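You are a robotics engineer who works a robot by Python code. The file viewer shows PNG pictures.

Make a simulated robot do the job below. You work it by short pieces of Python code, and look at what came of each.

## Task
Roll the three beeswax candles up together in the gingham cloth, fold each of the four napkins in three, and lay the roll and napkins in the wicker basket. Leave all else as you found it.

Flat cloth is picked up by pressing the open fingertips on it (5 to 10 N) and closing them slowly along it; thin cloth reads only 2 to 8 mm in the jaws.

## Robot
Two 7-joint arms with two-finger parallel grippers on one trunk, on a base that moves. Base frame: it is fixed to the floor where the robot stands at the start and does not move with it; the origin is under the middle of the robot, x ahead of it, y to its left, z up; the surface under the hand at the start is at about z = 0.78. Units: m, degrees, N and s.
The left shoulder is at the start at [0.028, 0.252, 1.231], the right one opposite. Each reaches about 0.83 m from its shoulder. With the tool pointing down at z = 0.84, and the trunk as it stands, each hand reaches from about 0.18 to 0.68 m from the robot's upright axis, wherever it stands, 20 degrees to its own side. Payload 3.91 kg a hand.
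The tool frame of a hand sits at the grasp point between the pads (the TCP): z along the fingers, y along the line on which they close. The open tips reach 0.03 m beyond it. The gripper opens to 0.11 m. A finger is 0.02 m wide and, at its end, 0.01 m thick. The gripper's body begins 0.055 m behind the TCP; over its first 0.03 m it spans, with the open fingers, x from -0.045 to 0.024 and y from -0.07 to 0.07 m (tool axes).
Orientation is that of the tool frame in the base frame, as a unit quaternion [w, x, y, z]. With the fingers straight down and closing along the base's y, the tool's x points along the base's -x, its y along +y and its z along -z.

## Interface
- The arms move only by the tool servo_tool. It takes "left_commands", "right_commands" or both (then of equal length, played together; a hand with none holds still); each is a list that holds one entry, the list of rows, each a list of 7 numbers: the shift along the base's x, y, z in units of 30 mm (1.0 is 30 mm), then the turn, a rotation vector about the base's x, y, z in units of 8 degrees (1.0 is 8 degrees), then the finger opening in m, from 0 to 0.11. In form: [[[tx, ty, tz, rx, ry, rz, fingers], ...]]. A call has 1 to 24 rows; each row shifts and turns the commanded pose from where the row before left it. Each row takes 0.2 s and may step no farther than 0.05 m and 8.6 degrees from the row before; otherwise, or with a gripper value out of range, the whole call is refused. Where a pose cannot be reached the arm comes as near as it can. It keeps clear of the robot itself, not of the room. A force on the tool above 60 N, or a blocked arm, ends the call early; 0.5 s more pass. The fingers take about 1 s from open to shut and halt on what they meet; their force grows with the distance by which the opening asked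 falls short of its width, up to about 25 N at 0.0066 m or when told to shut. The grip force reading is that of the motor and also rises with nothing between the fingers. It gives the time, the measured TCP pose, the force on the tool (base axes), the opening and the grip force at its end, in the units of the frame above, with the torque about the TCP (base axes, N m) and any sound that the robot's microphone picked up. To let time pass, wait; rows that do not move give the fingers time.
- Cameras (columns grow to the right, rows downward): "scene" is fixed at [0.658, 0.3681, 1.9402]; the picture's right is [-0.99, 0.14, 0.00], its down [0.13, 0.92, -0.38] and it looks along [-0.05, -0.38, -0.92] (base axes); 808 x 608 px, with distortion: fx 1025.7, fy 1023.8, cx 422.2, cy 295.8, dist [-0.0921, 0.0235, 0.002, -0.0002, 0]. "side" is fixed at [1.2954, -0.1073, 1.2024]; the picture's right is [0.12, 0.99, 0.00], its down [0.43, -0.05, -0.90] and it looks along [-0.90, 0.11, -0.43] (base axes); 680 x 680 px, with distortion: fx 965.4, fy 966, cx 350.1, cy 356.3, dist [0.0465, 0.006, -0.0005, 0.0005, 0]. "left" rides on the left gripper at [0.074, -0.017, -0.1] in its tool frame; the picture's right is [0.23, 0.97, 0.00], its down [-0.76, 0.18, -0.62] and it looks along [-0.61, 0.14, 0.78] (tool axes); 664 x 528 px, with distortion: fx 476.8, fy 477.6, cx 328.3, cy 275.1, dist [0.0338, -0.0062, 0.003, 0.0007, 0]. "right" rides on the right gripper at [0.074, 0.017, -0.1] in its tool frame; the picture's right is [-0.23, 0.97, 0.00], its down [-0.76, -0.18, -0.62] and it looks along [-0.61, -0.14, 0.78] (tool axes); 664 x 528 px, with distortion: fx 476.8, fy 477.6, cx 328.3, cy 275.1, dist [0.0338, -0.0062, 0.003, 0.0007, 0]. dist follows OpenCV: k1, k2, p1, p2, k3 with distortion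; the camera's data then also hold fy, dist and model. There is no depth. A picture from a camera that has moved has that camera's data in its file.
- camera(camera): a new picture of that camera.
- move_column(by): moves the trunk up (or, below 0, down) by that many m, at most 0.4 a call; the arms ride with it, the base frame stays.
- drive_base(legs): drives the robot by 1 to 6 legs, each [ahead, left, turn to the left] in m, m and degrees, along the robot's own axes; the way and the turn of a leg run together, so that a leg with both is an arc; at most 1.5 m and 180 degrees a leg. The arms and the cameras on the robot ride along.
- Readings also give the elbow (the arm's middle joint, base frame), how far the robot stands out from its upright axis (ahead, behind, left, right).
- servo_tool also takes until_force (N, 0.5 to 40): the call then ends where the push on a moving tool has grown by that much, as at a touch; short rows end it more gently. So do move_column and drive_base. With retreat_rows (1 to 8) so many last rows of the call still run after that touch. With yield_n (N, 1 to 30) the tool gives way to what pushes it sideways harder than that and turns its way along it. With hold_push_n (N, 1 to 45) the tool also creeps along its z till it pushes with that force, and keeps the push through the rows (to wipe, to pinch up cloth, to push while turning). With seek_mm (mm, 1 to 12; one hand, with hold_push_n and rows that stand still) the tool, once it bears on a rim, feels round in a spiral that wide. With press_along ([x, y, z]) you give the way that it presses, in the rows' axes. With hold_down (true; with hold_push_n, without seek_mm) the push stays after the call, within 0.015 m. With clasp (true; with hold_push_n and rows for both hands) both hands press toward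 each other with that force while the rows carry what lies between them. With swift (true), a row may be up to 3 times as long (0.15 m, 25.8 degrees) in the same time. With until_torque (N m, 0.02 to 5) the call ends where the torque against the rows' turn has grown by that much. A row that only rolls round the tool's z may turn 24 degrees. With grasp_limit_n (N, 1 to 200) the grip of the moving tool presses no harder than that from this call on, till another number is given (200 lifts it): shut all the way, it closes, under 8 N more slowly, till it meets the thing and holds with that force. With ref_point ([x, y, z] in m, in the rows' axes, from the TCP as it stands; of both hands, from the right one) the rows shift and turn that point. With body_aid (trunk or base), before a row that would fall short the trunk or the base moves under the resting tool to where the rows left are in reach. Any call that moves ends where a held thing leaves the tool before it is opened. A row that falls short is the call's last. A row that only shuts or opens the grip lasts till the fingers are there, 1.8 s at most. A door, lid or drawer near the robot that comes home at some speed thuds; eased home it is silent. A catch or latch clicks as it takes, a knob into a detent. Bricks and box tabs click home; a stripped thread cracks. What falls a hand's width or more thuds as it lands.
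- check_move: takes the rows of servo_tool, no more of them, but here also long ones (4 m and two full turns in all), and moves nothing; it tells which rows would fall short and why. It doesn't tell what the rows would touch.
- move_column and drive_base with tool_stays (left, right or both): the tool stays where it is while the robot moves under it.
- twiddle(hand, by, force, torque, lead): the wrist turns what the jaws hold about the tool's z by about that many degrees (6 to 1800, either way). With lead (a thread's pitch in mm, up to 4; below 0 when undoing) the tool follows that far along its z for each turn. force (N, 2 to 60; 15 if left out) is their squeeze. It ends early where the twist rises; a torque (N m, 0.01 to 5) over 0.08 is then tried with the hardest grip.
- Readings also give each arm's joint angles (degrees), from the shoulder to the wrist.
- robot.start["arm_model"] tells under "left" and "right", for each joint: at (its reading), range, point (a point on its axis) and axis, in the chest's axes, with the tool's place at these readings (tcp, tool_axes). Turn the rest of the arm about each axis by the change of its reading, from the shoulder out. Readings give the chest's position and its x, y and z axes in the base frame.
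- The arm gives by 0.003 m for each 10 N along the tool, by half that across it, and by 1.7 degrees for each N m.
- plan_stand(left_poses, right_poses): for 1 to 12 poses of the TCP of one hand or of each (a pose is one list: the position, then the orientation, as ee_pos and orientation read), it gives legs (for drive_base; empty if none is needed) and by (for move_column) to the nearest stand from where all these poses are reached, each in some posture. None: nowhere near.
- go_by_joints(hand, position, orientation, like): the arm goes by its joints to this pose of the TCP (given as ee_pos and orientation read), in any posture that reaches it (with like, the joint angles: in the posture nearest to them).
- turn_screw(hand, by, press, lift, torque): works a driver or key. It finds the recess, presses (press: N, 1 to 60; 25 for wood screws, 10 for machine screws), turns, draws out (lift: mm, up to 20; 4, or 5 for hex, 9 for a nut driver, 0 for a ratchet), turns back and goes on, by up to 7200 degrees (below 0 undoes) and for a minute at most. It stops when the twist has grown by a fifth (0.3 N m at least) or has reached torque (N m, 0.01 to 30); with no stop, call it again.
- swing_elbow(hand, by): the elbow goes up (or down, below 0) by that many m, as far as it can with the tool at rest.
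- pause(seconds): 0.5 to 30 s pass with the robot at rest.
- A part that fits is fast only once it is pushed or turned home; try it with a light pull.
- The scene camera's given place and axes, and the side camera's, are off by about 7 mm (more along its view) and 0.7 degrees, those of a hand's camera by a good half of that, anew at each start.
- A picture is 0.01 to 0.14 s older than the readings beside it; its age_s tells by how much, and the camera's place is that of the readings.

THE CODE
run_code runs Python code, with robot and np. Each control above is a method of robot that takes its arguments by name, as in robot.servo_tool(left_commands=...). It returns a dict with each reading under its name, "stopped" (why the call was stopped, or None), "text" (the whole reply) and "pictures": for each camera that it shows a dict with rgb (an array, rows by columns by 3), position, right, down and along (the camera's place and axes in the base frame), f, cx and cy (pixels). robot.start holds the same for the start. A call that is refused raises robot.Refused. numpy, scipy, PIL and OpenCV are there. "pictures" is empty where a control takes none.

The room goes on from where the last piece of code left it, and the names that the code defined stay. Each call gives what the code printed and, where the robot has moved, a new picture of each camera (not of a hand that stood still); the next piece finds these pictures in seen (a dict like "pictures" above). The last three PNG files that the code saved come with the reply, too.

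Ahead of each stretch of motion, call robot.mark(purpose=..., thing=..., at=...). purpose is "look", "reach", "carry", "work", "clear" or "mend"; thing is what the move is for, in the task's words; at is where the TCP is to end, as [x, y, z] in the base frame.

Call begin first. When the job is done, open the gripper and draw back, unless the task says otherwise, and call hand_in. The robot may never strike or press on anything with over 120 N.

Request:
begin()

```text
The code runs in /workdir/runs/start0.
time_s: 0.0
left_ee_pos: [0.4917, 0.231, 0.9736]
left_orientation: [-0.001, 0.004, 1.0, 0.0]
left_contact_force: [0.0, 0.0, 0.0]
left_wrist_torque: [0.0, 0.0, 0.0]
left_gripper_width: 0.11
left_finger_force: 0.1
left_joint angles: [88.0, 43.0, -79.0, 96.9, 78.4, -91.3, 52.2]
left_elbow: [0.2819, 0.457, 1.1629]
right_ee_pos: [0.5548, -0.2198, 0.9163]
right_orientation: [-0.003, 0.0, 1.0, -0.002]
right_contact_force: [0.0, 0.0, 0.0]
right_wrist_torque: [0.0, 0.0, 0.0]
right_gripper_width: 0.11
right_finger_force: 0.0
right_joint angles: [57.4, 9.8, -20.1, 75.2, 22.5, -113.7, 18.0]
right_elbow: [0.2741, -0.2991, 1.0099]
trunk travel left (down, up): [-0.484, 0.03]
robot x, y, heading: [0.0006, 0.0009, -0.0]
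stands out: [0.6, 0.28, 0.53, 0.37]
chest position: [0.0082, -0.0, 1.2364]
chest axes: [[0.9692, 0.0, -0.2463], [0.0, 1.0, 0.0], [0.2463, 0.0, 0.9692]]
at 0 s; pictures: scene, right, left, side
```

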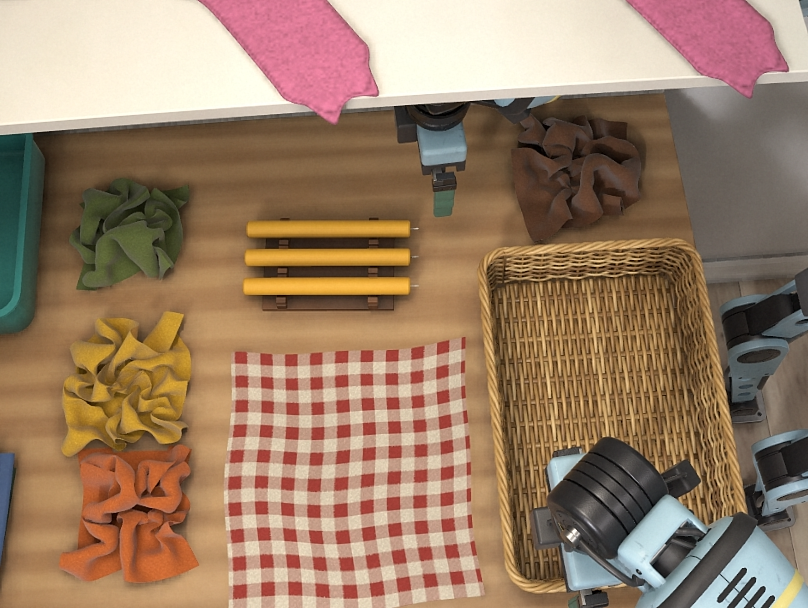

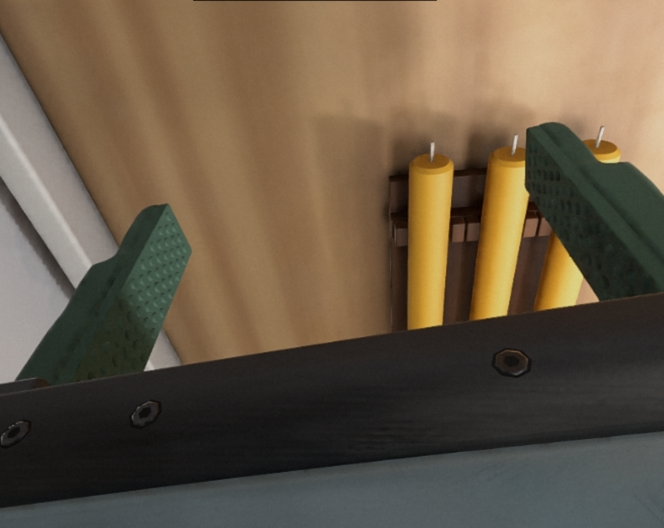

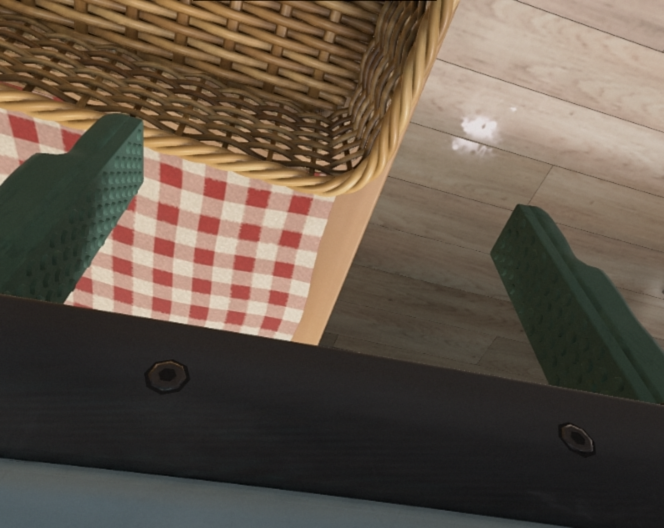

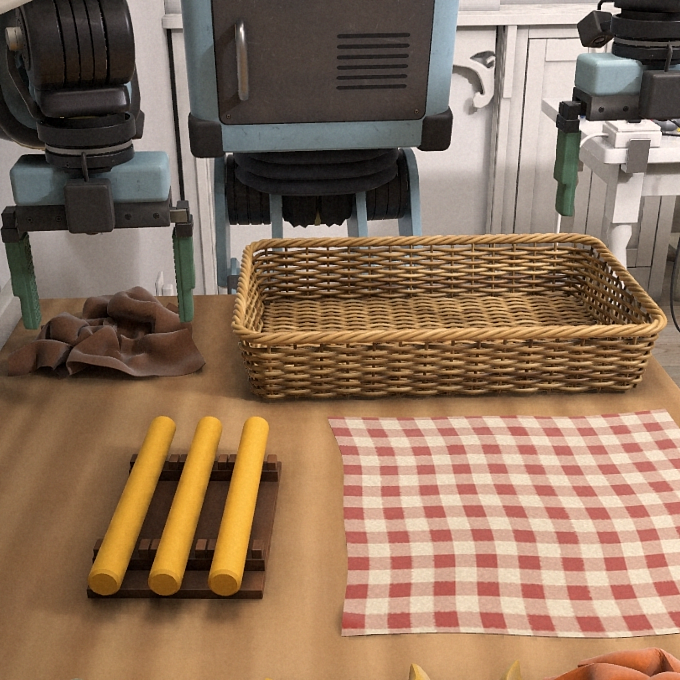

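```python
import cv2, json
from PIL import Image
S=robot.start
print(S.keys())
for k,v in S['pictures'].items():
    print(k,{a:(b if a!='rgb' else b.shape) for a,b in v.items()})
print(S['text'])
print(json.dumps(S['arm_model'],default=lambda o:np.array(o).tolist()))
for k,v in S['pictures'].items():
    im=Image.fromarray(v['rgb']); im.save(f'start_{k}_raw.png')
im=Image.fromarray(S['pictures']['scene']['rgb']).resize((1616,1216),Image.LANCZOS); im.save('s.png')
im=Image.fromarray(S['pictures']['side']['rgb']).resize((1360,1360),Image.LANCZOS); im.save('s2.png')
```

```text
dict_keys(['stopped', 'text', 'time_s', 'left_ee_pos', 'left_orientation', 'left_contact_force', 'left_wrist_torque', 'left_gripper_width', 'left_finger_force', 'left_joint angles', 'left_elbow', 'right_ee_pos', 'right_orientation', 'right_contact_force', 'right_wrist_torque', 'right_gripper_width', 'right_finger_force', 'right_joint angles', 'right_elbow', 'trunk travel left (down, up)', 'robot x, y, heading', 'stands out', 'chest position', 'chest axes', 'pictures', 'arm_model'])
scene {'position': array([0.658 , 0.3681, 1.9402]), 'right': array([-0.9904,  0.138 ,  0.    ]), 'down': array([ 0.1276,  0.916 , -0.3804]), 'along': array([-0.0525, -0.3767, -0.9248]), 'f': 1025.7, 'cx': 422.2, 'cy': 295.8, 'fy': 1023.8, 'dist': array([-0.0921,  0.0235,  0.002 , -0.0002,  0.    ]), 'model': 'radial', 'age_s': 0.082, 'rgb': (608, 808, 3)}
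right {'position': array([ 0.4824, -0.2025,  1.016 ]), 'right': array([ 0.2267,  0.974 , -0.0032]), 'down': array([ 0.7647, -0.176 ,  0.6198]), 'along': array([ 0.6032, -0.143 , -0.7847]), 'f': 476.8, 'cx': 328.3, 'cy': 275.1, 'fy': 477.6, 'dist': array([ 0.0338, -0.0062,  0.003 ,  0.0007,  0.    ]), 'model': 'radial', 'age_s': 0.053, 'rgb': (528, 664, 3)}
left {'position': array([0.4183, 0.2147, 1.0739]), 'right': array([-2.202e-01,  9.755e-01,  4.000e-04]), 'down': array([0.7639, 0.1722, 0.622 ]), 'along': array([ 0.6067,  0.1373, -0.783 ]), 'f': 476.8, 'cx': 328.3, 'cy': 275.1, 'fy': 477.6, 'dist': array([ 0.0338, -0.0062,  0.003 ,  0.0007,  0.    ]), 'model': 'radial', 'age_s': 0.054, 'rgb': (528, 664, 3)}
side {'position': array([ 1.2954, -0.1073,  1.2024]), 'right': array([0.1182, 0.993 , 0.    ]), 'down': array([ 0.4278, -0.0509, -0.9024]), 'along': array([-0.8961,  0.1066, -0.4309]), 'f': 965.4, 'cx': 350.1, 'cy': 356.3, 'fy': 966.0, 'dist': array([ 0.0465,  0.006 , -0.0005,  0.0005,  0.    ]), 'model': 'radial', 'age_s': 0.088, 'rgb': (680, 680, 3)}
time_s: 0.0
left_ee_pos: [0.4917, 0.231, 0.9736]
left_orientation: [-0.001, 0.004, 1.0, 0.0]
left_contact_force: [0.0, 0.0, 0.0]
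left_wrist_torque: [0.0, 0.0, 0.0]
left_gripper_width: 0.11
left_finger_force: 0.1
left_joint angles: [88.0, 43.0, -79.0, 96.9, 78.4, -91.3, 52.2]
left_elbow: [0.2819, 0.457, 1.1629]
right_ee_pos: [0.5548, -0.2198, 0.9163]
right_orientation: [-0.003, 0.0, 1.0, -0.002]
right_contact_force: [0.0, 0.0, 0.0]
right_wrist_torque: [0.0, 0.0, 0.0]
right_gripper_width: 0.11
right_finger_force: 0.0
right_joint angles: [57.4, 9.8, -20.1, 75.2, 22.5, -113.7, 18.0]
right_elbow: [0.2741, -0.2991, 1.0099]
trunk travel left (down, up): [-0.484, 0.03]
robot x, y, heading: [0.0006, 0.0009, -0.0]
stands out: [0.6, 0.28, 0.53, 0.37]
chest position: [0.0082, -0.0, 1.2364]
chest axes: [[0.9692, 0.0, -0.2463], [0.0, 1.0, 0.0], [0.2463, 0.0, 0.9692]]
{"left": {"at": [88.02, 43.01, -78.96, 96.89, 78.36, -91.25, 52.17], "range": [[-66.0, 170.0], [-23.0, 147.0], [-147.0, 147.0], [2.0, 144.0], [-164.0, 164.0], [-115.0, 115.0], [-172.0, 172.0]], "point": [[0.02, 0.182, 0.0], [0.02, 0.252, 0.0], [0.093, 0.3201, -0.0025], [0.2835, 0.4575, -0.0034], [0.365, 0.3971, 0.0132], [0.4868, 0.2312, 0.0487], [0.5003, 0.2311, -0.0046]], "axis": [[0.0, -1.0, 0.0], [0.0346, 0.0, 0.9994], [-0.7308, -0.6821, 0.0253], [0.0966, -0.1401, -0.9854], [-0.5831, 0.7944, -0.1701], [-0.7705, -0.6072, -0.1941], [-0.2446, 0.0005, 0.9696]], "slides": [false, false, false, false, false, false, false], "tcp": [0.5333, 0.2311, -0.1355], "tool_axes": [[-0.9696, 0.0079, -0.2446], [0.0077, 1.0, 0.0015], [0.2446, -0.0005, -0.9696]]}, "right": {"at": [57.4, 9.85, -20.09, 75.22, 22.48, -113.67, 17.98], "range": [[-66.0, 170.0], [-23.0, 147.0], [-147.0, 147.0], [2.0, 144.0], [-164.0, 164.0], [-115.0, 115.0], [-172.0, 172.0]], "point": [[0.02, -0.182, 0.0], [0.02, -0.252, 0.0], [0.1029, -0.2691, -0.053], [0.3129, -0.2988, -0.1539], [0.4063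, -0.2784, -0.1162], [0.5628, -0.2192, 0.0089], [0.576, -0.2193, -0.0444]], "axis": [[0.0, -1.0, 0.0], [-0.5388, 0.0, -0.8424], [0.83, -0.171, -0.5308], [0.0497, -0.9253, 0.3759], [0.7488, 0.2836, 0.5991], [0.2987, -0.9512, 0.077], [0.2412, -0.0028, -0.9705]], "slides": [false, false, false, false, false, false, false], "tcp": [0.6086, -0.2197, -0.1754], "tool_axes": [[-0.9705, 0.0002, -0.2412], [0.0009, 1.0, -0.0026], [0.2412, -0.0028, -0.9705]]}}
at 0 s; pictures: start_side_raw.png, s.png, s2.png
```

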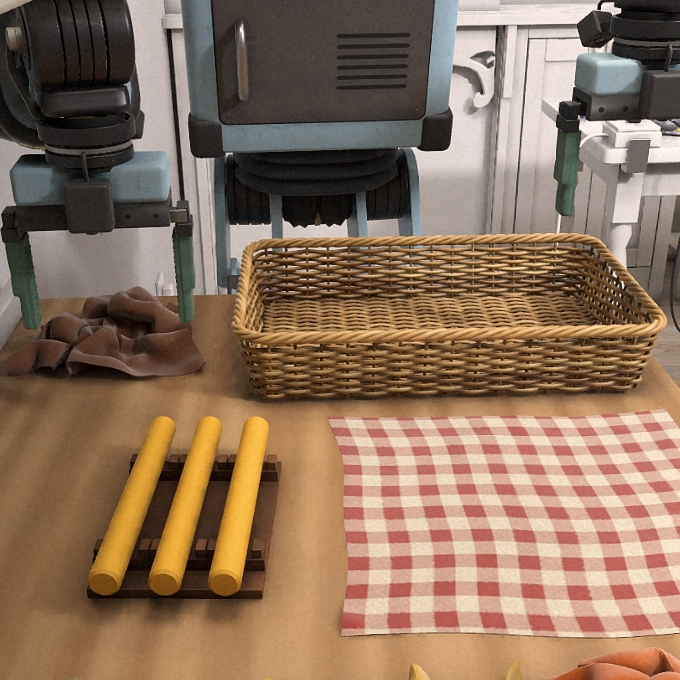

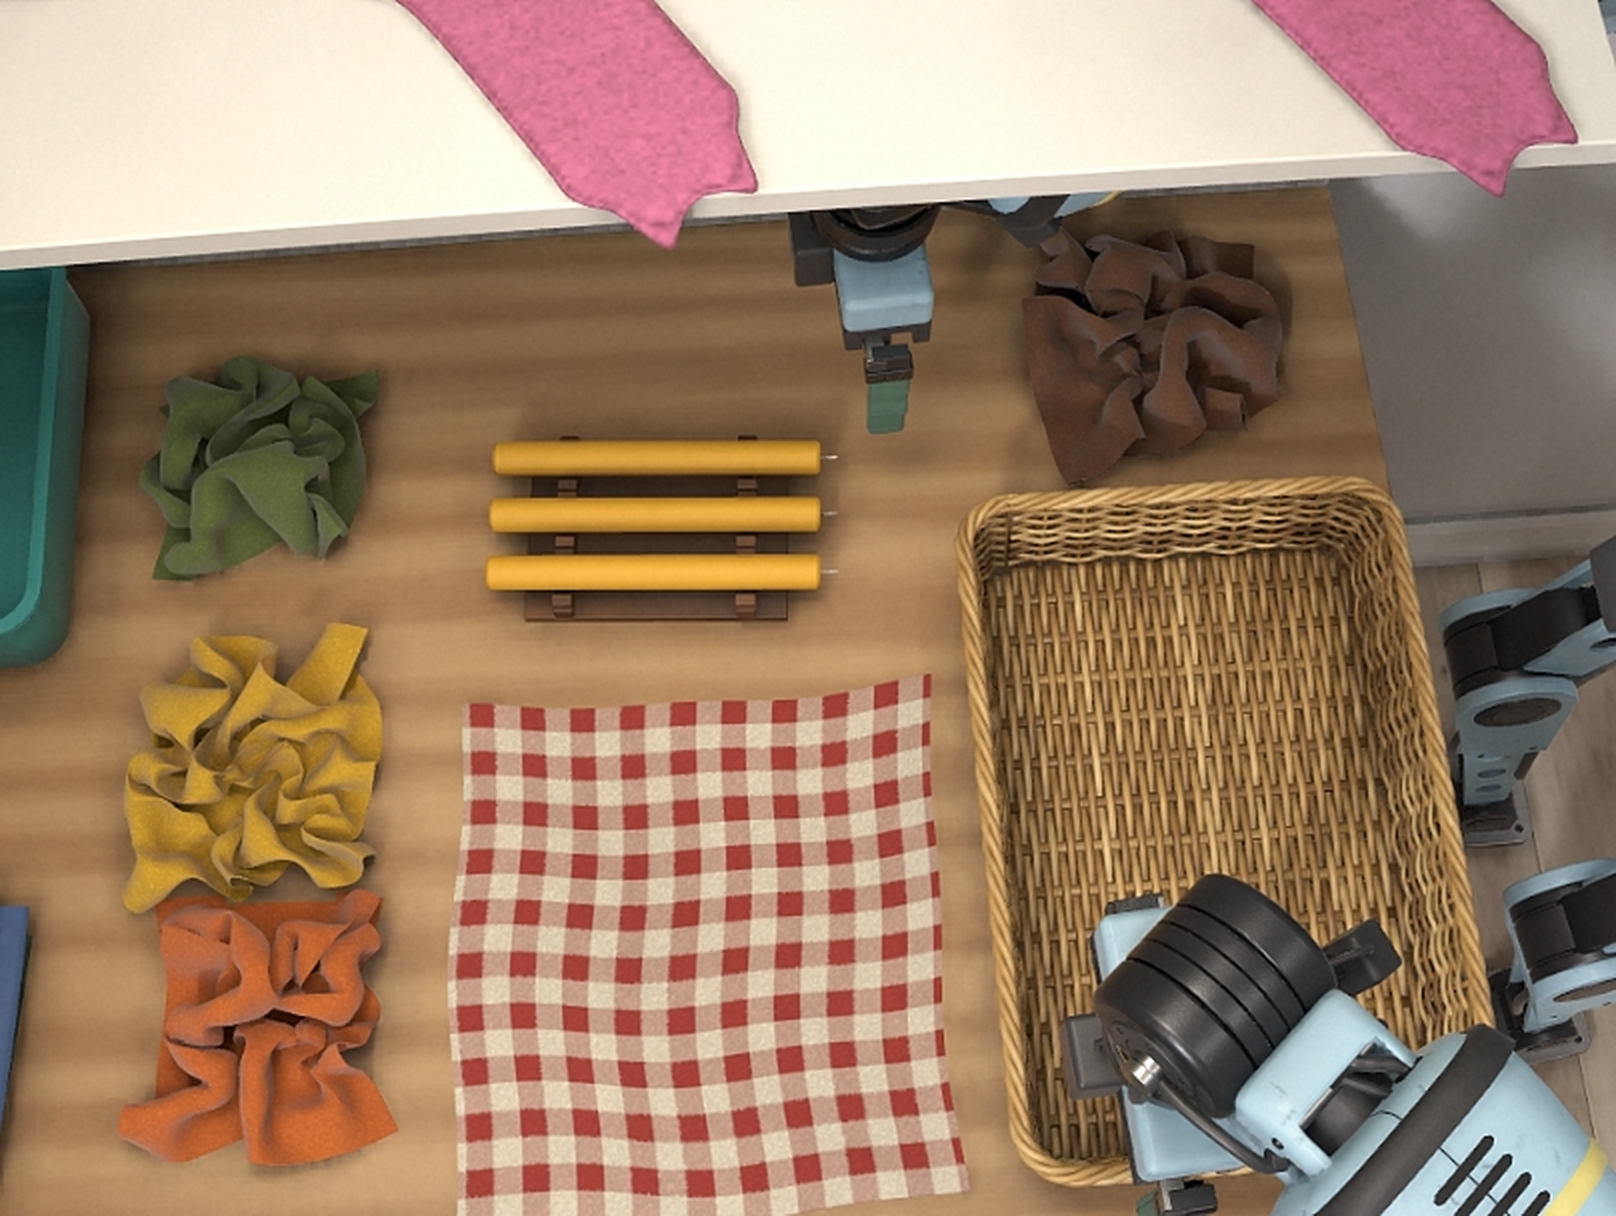

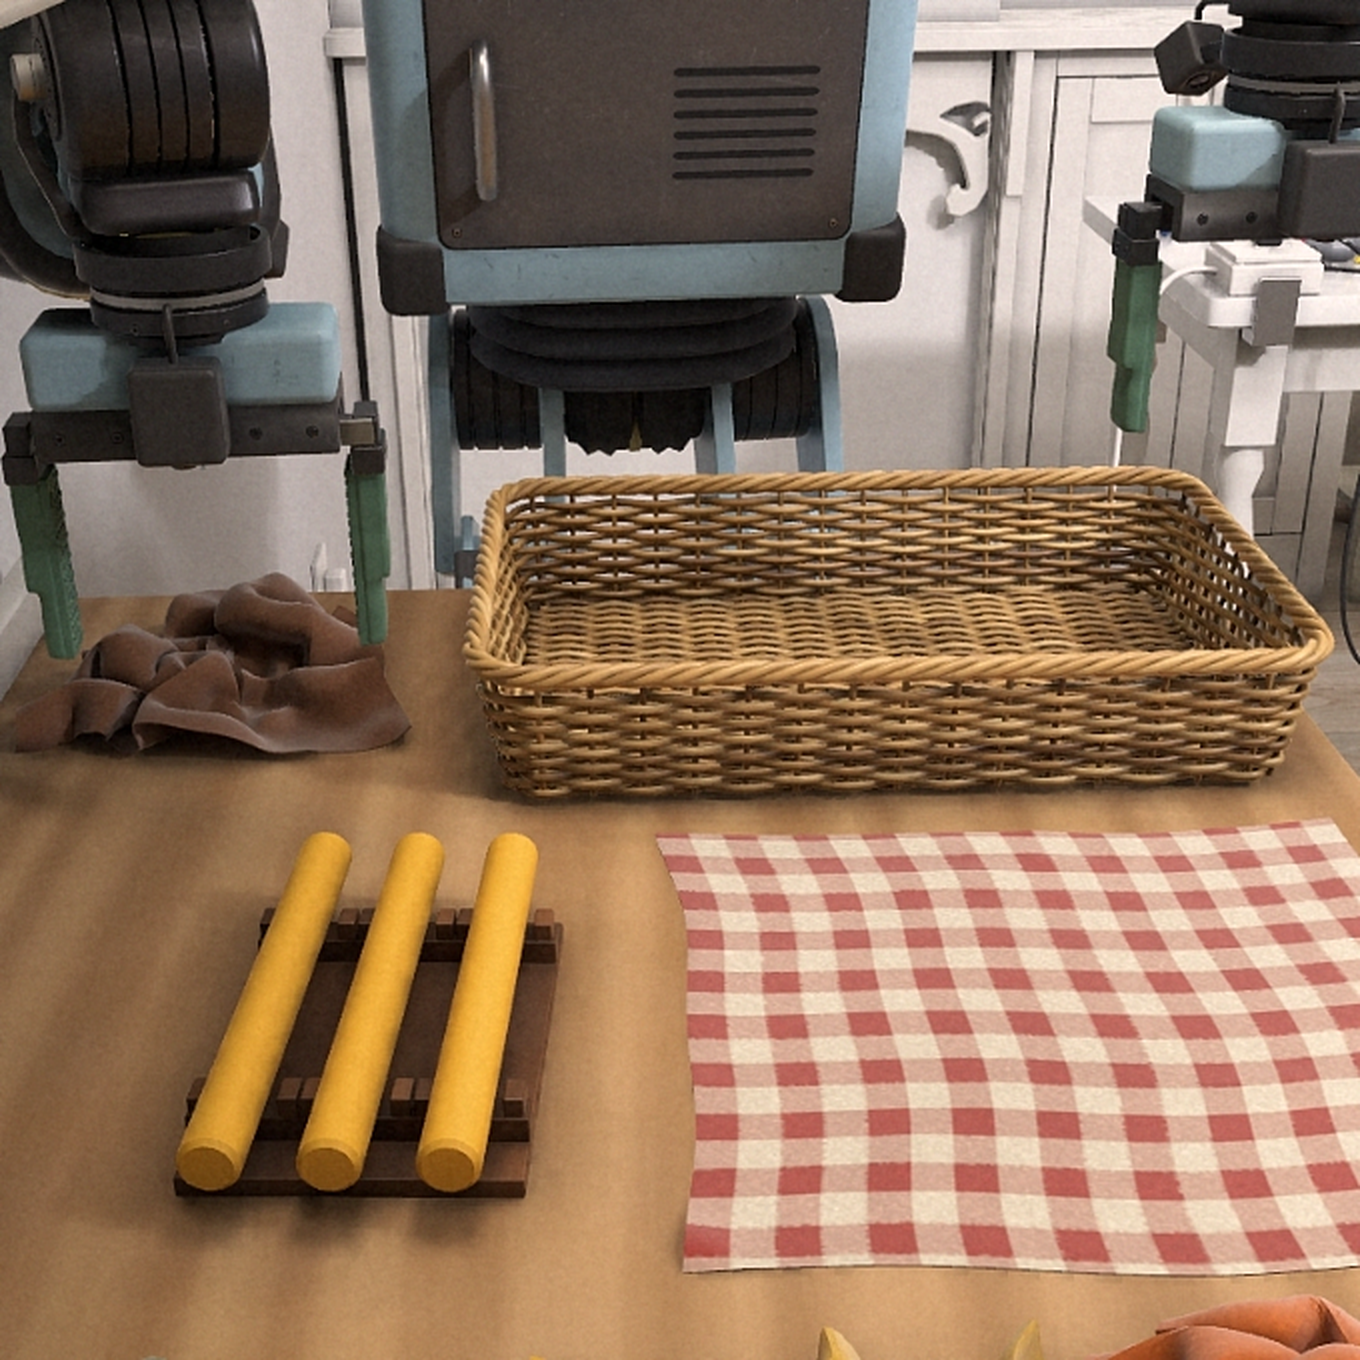

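```python
from scipy.spatial.transform import Rotation as R
from PIL import ImageDraw
def Kof(c): return np.array([[c['f'],0,c['cx']],[0,c.get('fy',c['f']),c['cy']],[0,0,1.]])
def Rof(c): return np.array([c['right'],c['down'],c['along']])
def ray(c,uv):
    uv=np.array(uv,float).reshape(-1,1,2)
    n=cv2.undistortPoints(uv,Kof(c),np.array(c['dist'])).reshape(-1,2)
    d=np.c_[n,np.ones(len(n))]@Rof(c)
    return d/np.linalg.norm(d,axis=1)[:,None]
def onz(c,uv,z=0.78):
    d=ray(c,uv); p=np.array(c['position'])
    t=(z-p[2])/d[:,2]
    r=p+d*t[:,None]
    return r[0] if len(r)==1 else r
def proj(c,P):
    P=np.array(P,float).reshape(-1,3)
    q=(P-np.array(c['position']))@Rof(c).T
    x=q[:,0]/q[:,2]; y=q[:,1]/q[:,2]
    k1,k2,p1,p2,k3=c['dist']; r2=x*x+y*y
    s=1+k1*r2+k2*r2*r2+k3*r2**3
    xd=x*s+2*p1*x*y+p2*(r2+2*x*x); yd=y*s+p1*(r2+2*y*y)+2*p2*x*y
    uv=np.c_[c['f']*xd+c['cx'],c.get('fy',c['f'])*yd+c['cy']]
    uv[(q[:,2]<=0.01)|(r2>1.5)]=-1e4
    return uv[0] if len(uv)==1 else uv
def tri(*cu):
    A=np.zeros((3,3));b=np.zeros(3);L=[]
    for c,uv in cu:
        d=ray(c,uv)[0];p=np.array(c['position']);M=np.eye(3)-np.outer(d,d);A+=M;b+=M@p;L.append((M,p))
    X=np.linalg.solve(A,b)
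    return X,[round(float(np.linalg.norm(M@(X-p))),4) for M,p in L]
def top(c,x0,x1,y0,y1,z=0.78,ppm=1500,grid=0.05,name=None,gain=1.0):
    # robot's view: up = +x, left = +y
    W=int((y1-y0)*ppm);H=int((x1-x0)*ppm)
    ys=y1-(np.arange(W)+.5)/ppm; xs=x1-(np.arange(H)+.5)/ppm
    X,Y=np.meshgrid(xs,ys,indexing='ij')
    uv=proj(c,np.c_[X.ravel(),Y.ravel(),np.full(X.size,z)]).reshape(H,W,2).astype(np.float32)
    im=cv2.remap(c['rgb'],uv[...,0],uv[...,1],cv2.INTER_CUBIC)
    im=np.clip(im.astype(float)*gain,0,255).astype(np.uint8)
    I=Image.fromarray(im)
    if grid:
        D=ImageDraw.Draw(I,'RGBA')
        for x in np.arange(np.ceil(x0/grid)*grid,x1,grid):
            v=(x1-x)*ppm; D.line([(0,v),(W,v)],fill=(0,255,255,70)); D.text((2,v),f'{x:.2f}',fill=(255,255,255,255))
        for y in np.arange(np.ceil(y0/grid)*grid,y1,grid):
            u=(y1-y)*ppm; D.line([(u,0),(u,H)],fill=(0,255,255,70)); D.text((u+2,2),f'{y:.2f}',fill=(255,255,255,255))
    if name: I.save(name)
    return I
P0=S['pictures']; sc=P0['scene']; sd=P0['side']
top(sc,0.2,1.15,-0.45,0.35,name='top.png',ppm=1400)
for n,a,b in [('cloth near right',(465.5,337),(328,418)),('cloth far right',(232.5,352),(342,635)),('cloth near left',(484.5,595.5),(666,410)),('rack far left bottom/top',(263,310),(263,592)),('candle3 far',(243,286),(225,582)),('candle1 far',(246,229),(104,581))]:
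    print(n,tri((sc,a),(sd,b)))
```

```text
cloth near right (array([ 0.54906335, -0.04018266,  0.78506422]), [0.0021, 0.0021])
cloth far right (array([ 0.82739114, -0.05892375,  0.78640394]), [0.0023, 0.0023])
cloth near left (array([0.57480457, 0.25996991, 0.78751216]), [0.0014, 0.0014])
rack far left bottom/top (array([ 0.78616899, -0.10609356,  0.7908771 ]), [0.0021, 0.0021])
candle3 far (array([ 0.80463679, -0.12958511,  0.81601648]), [0.0022, 0.0022])
candle1 far (array([ 0.79536458, -0.20423445,  0.81686512]), [0.0023, 0.0023])
at 0 s; pictures: top.png
```

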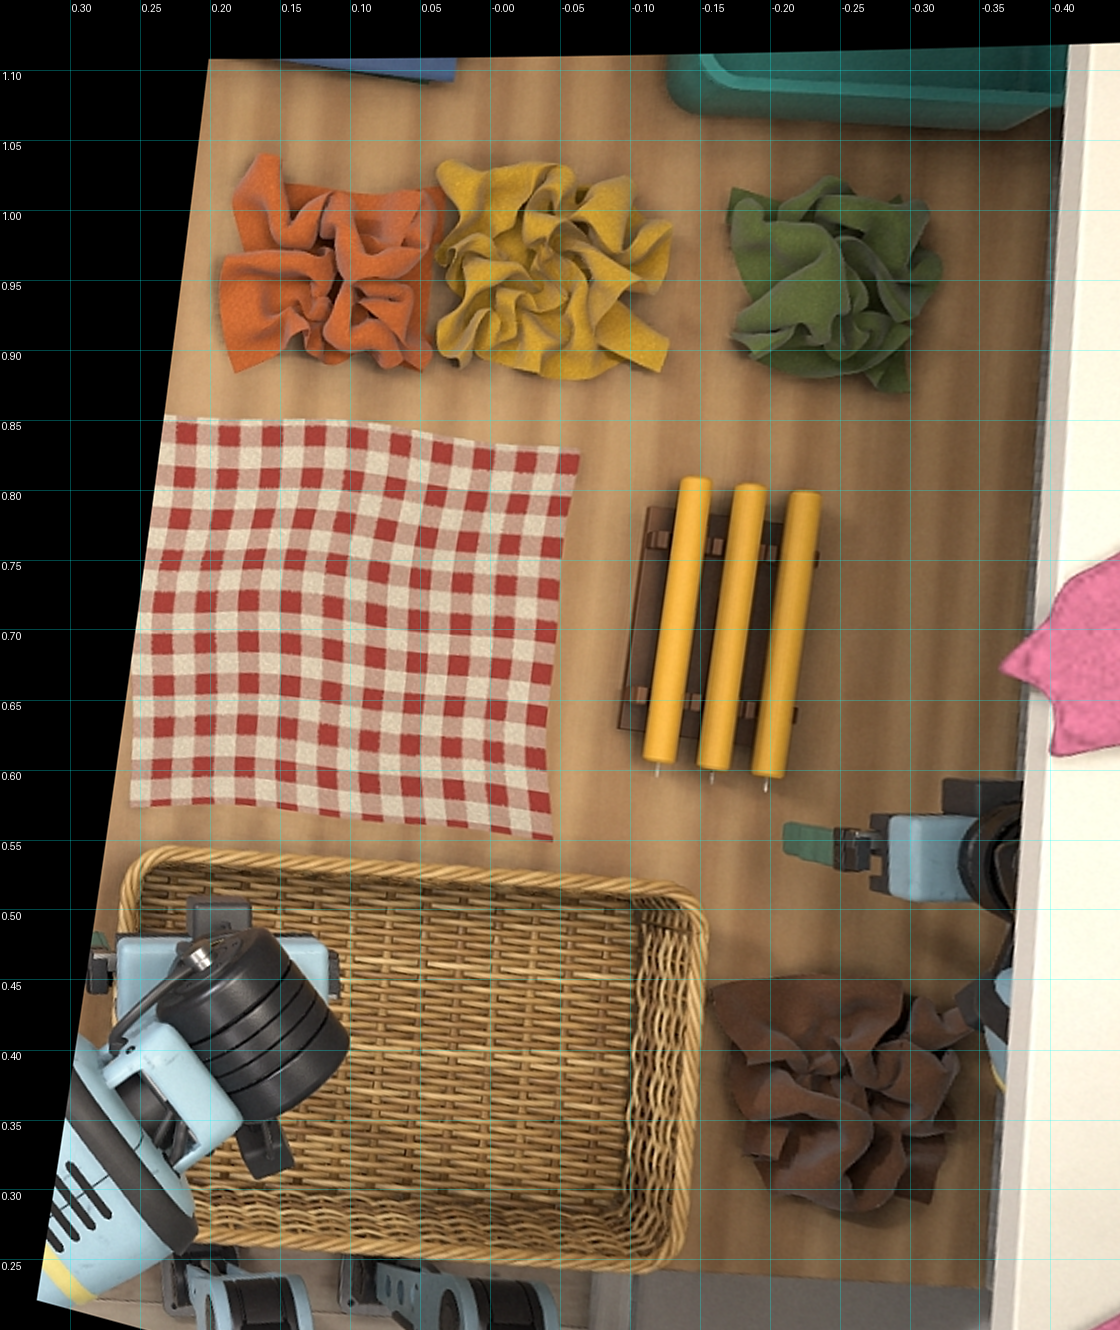

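```python
import time
# shelf edge: plane from scene camera, hit by side camera ray
d1,d2=ray(sc,[(10,134),(800,81)]); n=np.cross(d1,d2); n/=np.linalg.norm(n)
for uv in [(2,19),(20,9),(36,1)]:
    d=ray(sd,uv)[0]; t=n@(sc['position']-sd['position'])/(n@d); print('shelf lower edge',sd['position']+t*d)
Image.fromarray(sd['rgb'][0:120,0:120]).resize((720,720),Image.LANCZOS).save('a.png')
lc=P0['left']; rc=P0['right']
print('table left edge',onz(lc,[(388,175),(320,344)],0.785), onz(sd,[(652,360),(679,385)],0.785))
print('wall',onz(sd,[(22,310),(0,350)],0.785),onz(rc,[(50,240),(185,365)],0.785),onz(sc,[(50,141),(660,95)],0.785))
qd=[0,0,1,0]
for nm,L,Rr in [('cloth',[[0.82,0.2,0.81]+qd],[[0.8,-0.05,0.81]+qd]),('orange',[[1.0,0.15,0.81]+qd],[[0.9,0.0,0.81]+qd]),('green',None,[[0.95,-0.24,0.81]+qd]),('candle',None,[[0.7,-0.17,0.82]+qd])]:
    try:
        kw={}
        if L: kw['left_poses']=L
        if Rr: kw['right_poses']=Rr
        r=robot.plan_stand(**kw); print(nm,r['text'])
    except Exception as e: print(nm,'ERR',e)
for x in [0.65,0.7,0.75,0.8,0.85,0.9,0.95]:
    r=robot.check_move(right_commands=[[[(x-0.5548)/0.03,(-0.17+0.2198)/0.03,(0.815-0.9163)/0.03,0,0,0,0.11]]]); print(x,r['text'])
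```

```text
shelf lower edge [ 1.08500767 -0.15183443  1.17922774]
shelf lower edge [ 1.07163194 -0.15071276  1.17972061]
shelf lower edge [ 1.05773373 -0.14971504  1.17997448]
table left edge [[0.55086032 0.28530366 0.785     ]
 [0.71847404 0.27516    0.785     ]] [[0.47126251 0.29184265 0.785     ]
 [0.52610098 0.29531623 0.785     ]]
wall [[ 0.26628536 -0.35129304  0.785     ]
 [ 0.37099678 -0.35391754  0.785     ]] [[ 0.59827176 -0.39580474  0.785     ]
 [ 0.71702337 -0.36413512  0.785     ]] [[ 1.04809343 -0.38977727  0.785     ]
 [ 0.2369645  -0.34715653  0.785     ]]
cloth legs: [[0.6, 0.45, 0.0], [0.0, 0.0, -30.0]]
by: 0.0
orange legs: [[0.675, 0.45, 0.0], [0.0, 0.0, -30.0]]
by: -0.1
green legs: [[0.75, 0.525, 0.0]]
by: -0.2
candle legs: [[0.0, 0.0, 30.0]]
by: -0.2
0.65 right hand would fall short: row 1 (row 1: the arm is stretched; short by 0.029 m and 0.0 degrees; the last pose is in reach with the trunk moved by -0.15 m; with body_aid the robot looks for a place from which the rows are in reach)
0.7 right hand would fall short: row 1 (row 1: the arm is stretched; short by 0.077 m and 0.0 degrees; the last pose is in reach with the trunk moved by -0.15 m; with body_aid the robot looks for a place from which the rows are in reach)
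0.75 right hand would fall short: row 1 (row 1: the arm is stretched; short by 0.123 m and 0.0 degrees; no clear posture reaches the last pose from here; it does with the base 0.1 m ahead and 0.0 to the left and the trunk moved by -0.15; with body_aid the robot looks for a place from which the rows are in reach)
0.8 right hand would fall short: row 1 (row 1: the arm is stretched; short by 0.169 m and 0.0 degrees; no clear posture reaches the last pose from here; it does with the base 0.2 m ahead and 0.0 to the left and the trunk moved by -0.15; with body_aid the robot looks for a place from which the rows are in reach)
0.85 right hand would fall short: row 1 (row 1: the arm is stretched; short by 0.216 m and 0.0 degrees; no clear posture reaches the last pose from here; it does with the base 0.2 m ahead and 0.0 to the left and the trunk moved by -0.15; with body_aid the robot looks for a place from which the rows are in reach)
0.9 right hand would fall short: row 1 (row 1: the arm is stretched; short by 0.264 m and 0.0 degrees; no clear posture reaches the last pose from here; it does with the base 0.3 m ahead and 0.0 to the left and the trunk moved by -0.15; with body_aid the robot looks for a place from which the rows are in reach)
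0.95 right hand would fall short: row 1 (row 1: the arm is stretched; short by 0.312 m and 0.0 degrees; no clear posture reaches the last pose from here; it does with the base 0.3 m ahead and 0.0 to the left and the trunk moved by -0.15; with body_aid the robot looks for a place from which the rows are in reach)
at 0 s; pictures: scene, side, a.png
```

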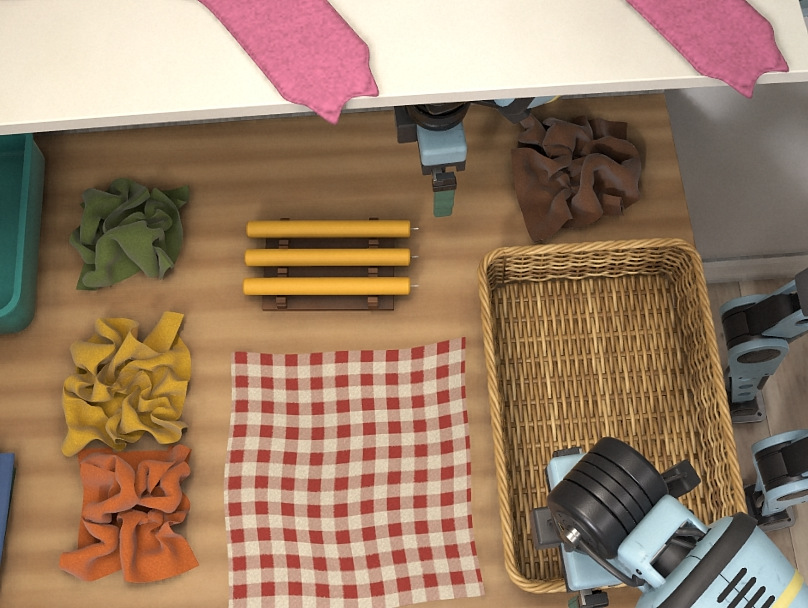

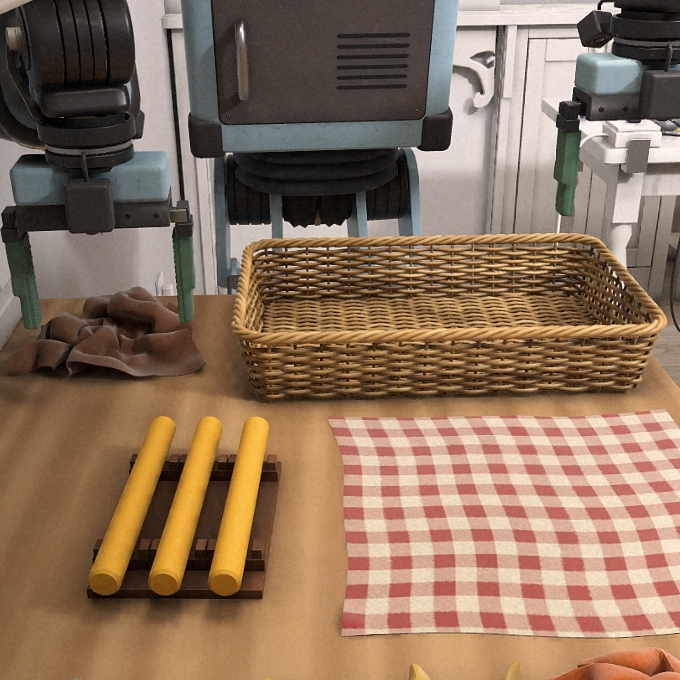

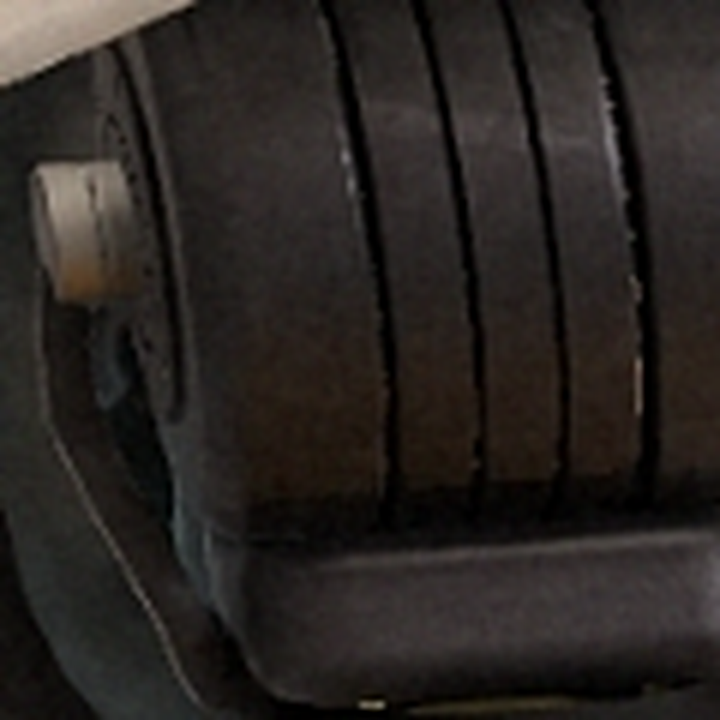

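```python
print('feet',onz(sc,[(733,422),(765,421),(760,530),(797,522)],0.02))
print('shelf lower edge',onz(sc,[(10,134),(400,106),(800,81)],1.18))
print('ties',onz(sc,[(335,123),(750,98)],1.18))
print('shelf end',onz(sc,[(797,0),(808,25)],1.2))
for n,a,b in [('basket far-right rim',(486,256),(238,328)),('basket near-right rim',(692,246),(251,244)),('basket far-left rim',(517,584),(661,322))]:
    print(n,tri((sc,a),(sd,b)))
print('table near edge',onz(sc,[(664,96),(695,250)],0.785),onz(sd,[(40,298),(230,295)],0.785))
print('floor seen by left cam',onz(lc,[(460,0),(664,0),(664,400),(330,345)],0.0))
# reach queries for the long side
def q_of(Rm):
    q=R.from_matrix(Rm).as_quat(); return [q[3],q[0],q[1],q[2]]
Rdown=np.diag([-1.,1,-1])
def Rw(yaw=0,pitch=0,roll=0,head=-93):
    # pitch>0: tips point away from robot; roll>0: tips point to robot's left; yaw about the tool's own axis
    return (R.from_euler('z',head,degrees=True)*R.from_euler('y',-pitch,degrees=True)*R.from_euler('x',roll,degrees=True)*R.from_euler('z',yaw,degrees=True)).as_matrix()@Rdown
for nm,L,Rr in [('all',[[0.95,-0.19,0.82]+q_of(Rw(0,25)),[0.8,0.2,0.81]+q_of(Rw(0,0))],[[0.4,-0.2,0.82]+q_of(Rw(0,25)),[0.69,-0.2,0.83]+q_of(Rw(90,0,25)),[0.6,0.2,0.81]+q_of(Rw(0,0))]),
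   ('candle',None,[[0.69,-0.2,0.83]+q_of(Rw(90,0,0)),[0.69,0.2,0.83]+q_of(Rw(90,0,0))]),]:
    kw={}
    if L: kw['left_poses']=L
    if Rr: kw['right_poses']=Rr
    t=time.time(); r=robot.plan_stand(**kw); print(nm,r['text'],time.time()-t)
```

```text
feet [[-0.01288728 -0.06788284  0.02      ]
 [-0.07613836 -0.06072121  0.02      ]
 [-0.01254033  0.14354857  0.02      ]
 [-0.0865348   0.13960199  0.02      ]]
shelf lower edge [[ 0.95025019 -0.14325792  1.18      ]
 [ 0.60926704 -0.12172834  1.18      ]
 [ 0.25144736 -0.10138483  1.18      ]]
ties [[ 0.66718372 -0.11238219  1.18      ]
 [ 0.30171389 -0.08941782  1.18      ]]
shelf end [[ 0.23892555 -0.17490624  1.2       ]
 [ 0.23712238 -0.14653938  1.2       ]]
basket far-right rim (array([ 0.51636898, -0.11232133,  0.8601925 ]), [0.0011, 0.0011])
basket near-right rim (array([ 0.27261985, -0.09491876,  0.8536504 ]), [0.0011, 0.0011])
basket far-left rim (array([0.54451237, 0.25908218, 0.85937262]), [0.0003, 0.0003])
table near edge [[ 0.23196892 -0.3449136   0.785     ]
 [ 0.24620125 -0.11701206  0.785     ]] [[ 0.23227449 -0.33759393  0.785     ]
 [ 0.24778903 -0.12250398  0.785     ]]
floor seen by left cam [[0.52181343 0.5028371  0.        ]
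 [0.439081   0.88838146 0.        ]
 [1.53587301 1.68572953 0.        ]
 [1.53152244 0.47211542 0.        ]]
all legs: None
by: None 0.13037395477294922
candle legs: [[0.0, 0.0, 60.0]]
by: -0.2 0.15331315994262695
at 0 s; pictures: scene, side
```

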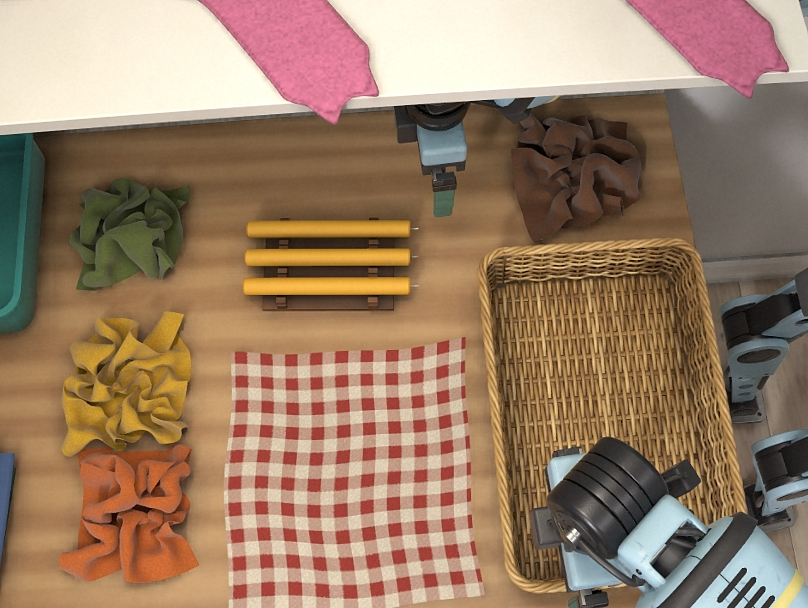

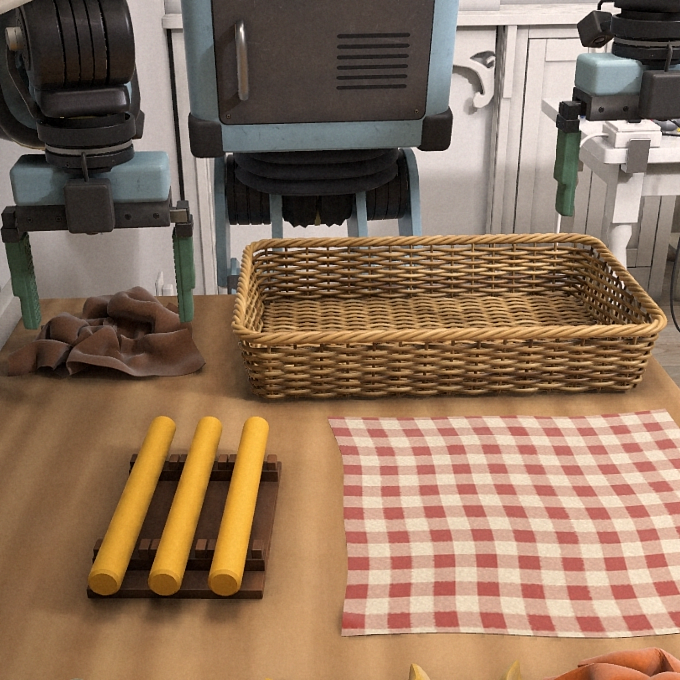

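```python
robot.mark(purpose="reach",thing="beeswax candles",at=[0.47,-0.04,0.916])
t=time.time()
r=robot.drive_base(legs=[[0,0.32,0],[0,0.408,-93.5],[0.041,0.462,0]])
print(r['text'],time.time()-t)
last=r
```

```text
time_s: 6.2
left_ee_pos: [0.4912, 0.4053, 0.9739]
left_orientation: [-0.001, 0.003, 1.0, 0.0]
left_contact_force: [0.2, -0.1, -0.2]
left_wrist_torque: [0.01, 0.04, -0.02]
left_gripper_width: 0.11
left_finger_force: 0.0
left_joint angles: [88.0, 43.0, -79.0, 96.9, 78.4, -91.3, 52.2]
left_elbow: [0.2808, 0.631, 1.1629]
right_ee_pos: [0.5553, -0.0453, 0.9162]
right_orientation: [-0.003, -0.001, 1.0, -0.002]
right_contact_force: [0.2, -0.1, -0.1]
right_wrist_torque: [0.02, 0.02, -0.01]
right_gripper_width: 0.11
right_finger_force: 0.0
right_joint angles: [57.4, 9.8, -20.1, 75.2, 22.5, -113.7, 18.0]
right_elbow: [0.274, -0.1249, 1.0098]
trunk travel left (down, up): [-0.484, 0.03]
robot x, y, heading: [0.0035, 0.1736, 0.0]
stands out: [0.6, 0.28, 0.53, 0.37]
chest position: [0.0083, 0.173, 1.236]
chest axes: [[0.9692, 0.0022, -0.2463], [-0.0022, 1.0, 0.0], [0.2463, 0.0005, 0.9692]]
stops so far: 1
stopped in leg 1: the robot was blocked (the scanner: something stands in the base's way); the commanded pose is now the measured one 3.8408889770507812
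at 6 s; pictures: scene, right, left, side
```

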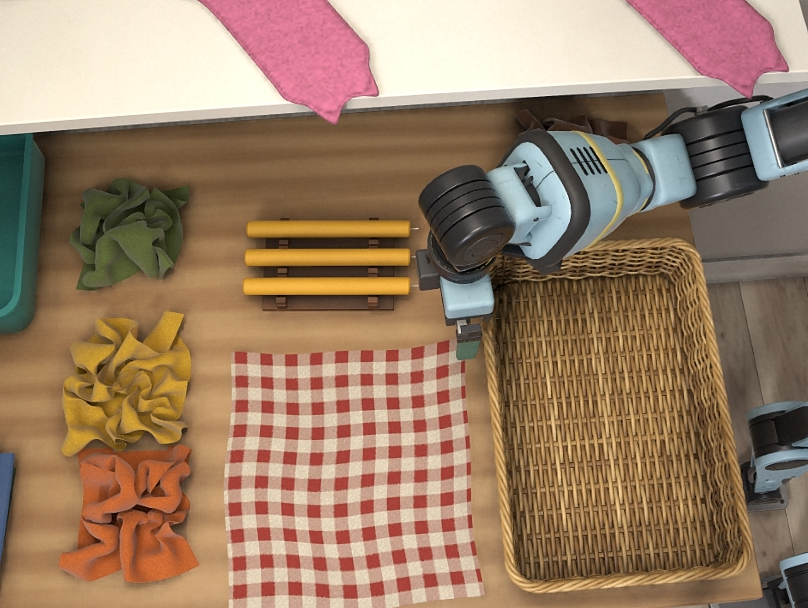

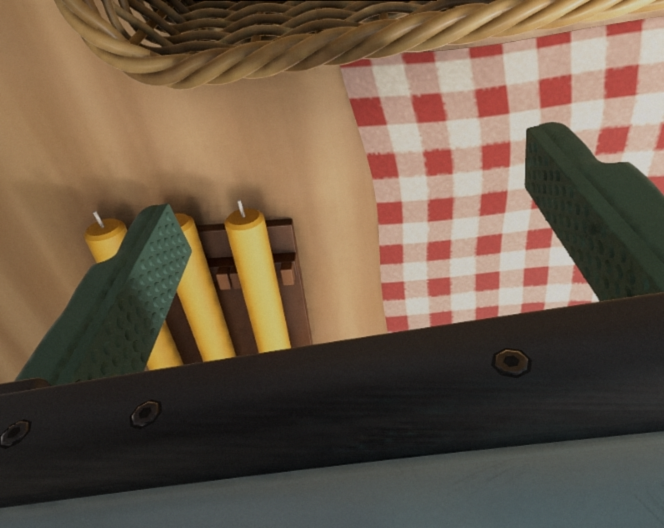

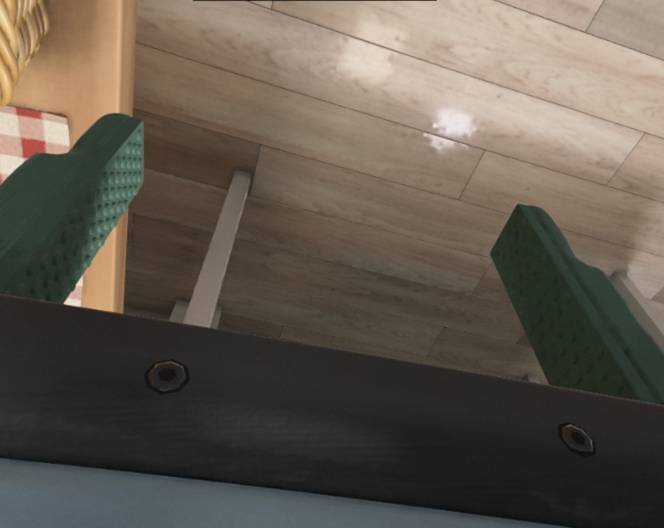

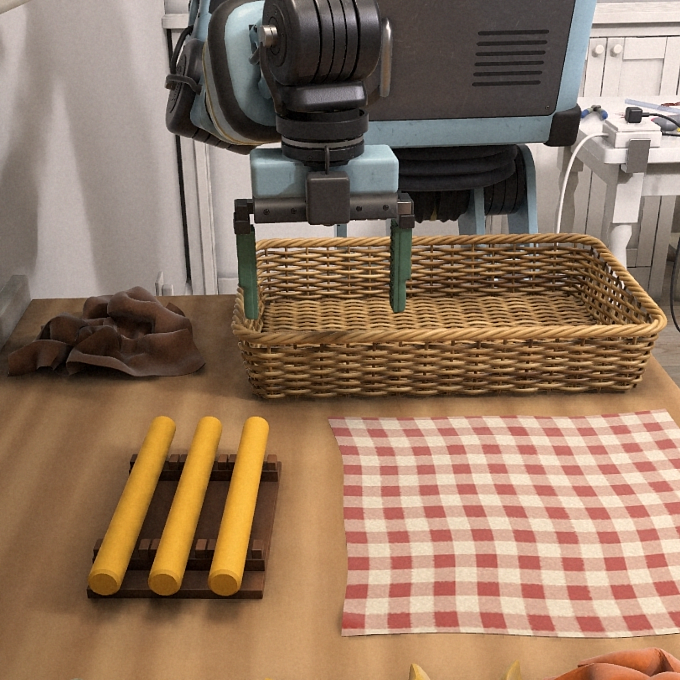

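```python
sd=seen['side']; lc=seen['left']
Image.fromarray(sd['rgb'][0:400,480:680]).resize((700,1400),Image.LANCZOS).save('a.png')
print('desk foot',onz(lc,[(243,172),(203,325),(620,275),(535,380)],0.03))
for z in [0.7,0.75,0.8,0.85]: print(z,onz(sd,[(605,152),(679,150),(575,130)],z).round(2).tolist())
def frame_z(zv):
    zv=np.array(zv,float);zv/=np.linalg.norm(zv);y=np.cross(zv,[0,0,-1.]) if abs(zv[2])<.99 else np.array([0,1.,0]);y/=np.linalg.norm(y);x=np.cross(y,zv);return np.c_[x,y,zv]
def probe(X,Y,H,rr=0.79):
    Rz=R.from_euler('z',H,degrees=True).as_matrix();L=[];Rr=[]
    for s,out in ((1,L),(-1,Rr)):
        sh=np.array([X,Y,0])+Rz@np.array([0.028,s*0.252,1.231])
        for d in ([1,0,0.3],[0,s,0.3],[-0.5,s*0.8,-0.3],[0.7,s*0.7,0.3]):
            d=Rz@np.array(d,float);d/=np.linalg.norm(d)
            out.append(list(sh+rr*d)+q_of(frame_z(d)))
    r=robot.plan_stand(left_poses=L,right_poses=Rr)
    return r['legs'],r['by']
for X,Y,H in [(0.0035,0.1736,0),(0.0035,0.3236,0),(0.0785,0.3236,0),(0.0785,0.4736,0),(0.0785,0.4736,-30),(0.7535,0.5486,-90)]:
    print((X,Y,H),probe(X,Y,H))
```

```text
desk foot [[0.96556751 0.30524984 0.03      ]
 [1.49896065 0.24483056 0.03      ]
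 [1.0456718  1.357563   0.03      ]
 [1.50811076 1.34700736 0.03      ]]
0.7 [[-0.69, 0.68, 0.7], [-0.69, 0.84, 0.7], [-0.91, 0.69, 0.7]]
0.75 [[-0.5, 0.6, 0.75], [-0.49, 0.75, 0.75], [-0.69, 0.61, 0.75]]
0.8 [[-0.3, 0.52, 0.8], [-0.29, 0.65, 0.8], [-0.47, 0.53, 0.8]]
0.85 [[-0.1, 0.44, 0.85], [-0.1, 0.56, 0.85], [-0.25, 0.45, 0.85]]
(0.0035, 0.1736, 0) ([], 0.0)
(0.0035, 0.3236, 0) (None, None)
(0.0785, 0.3236, 0) (None, None)
(0.0785, 0.4736, 0) (None, None)
(0.0785, 0.4736, -30) (None, None)
(0.7535, 0.5486, -90) ([[0.75, 0.375, 0.0], [0.0, 0.0, -90.0]], 0.0)
at 6 s; pictures: scene, side, a.png
```

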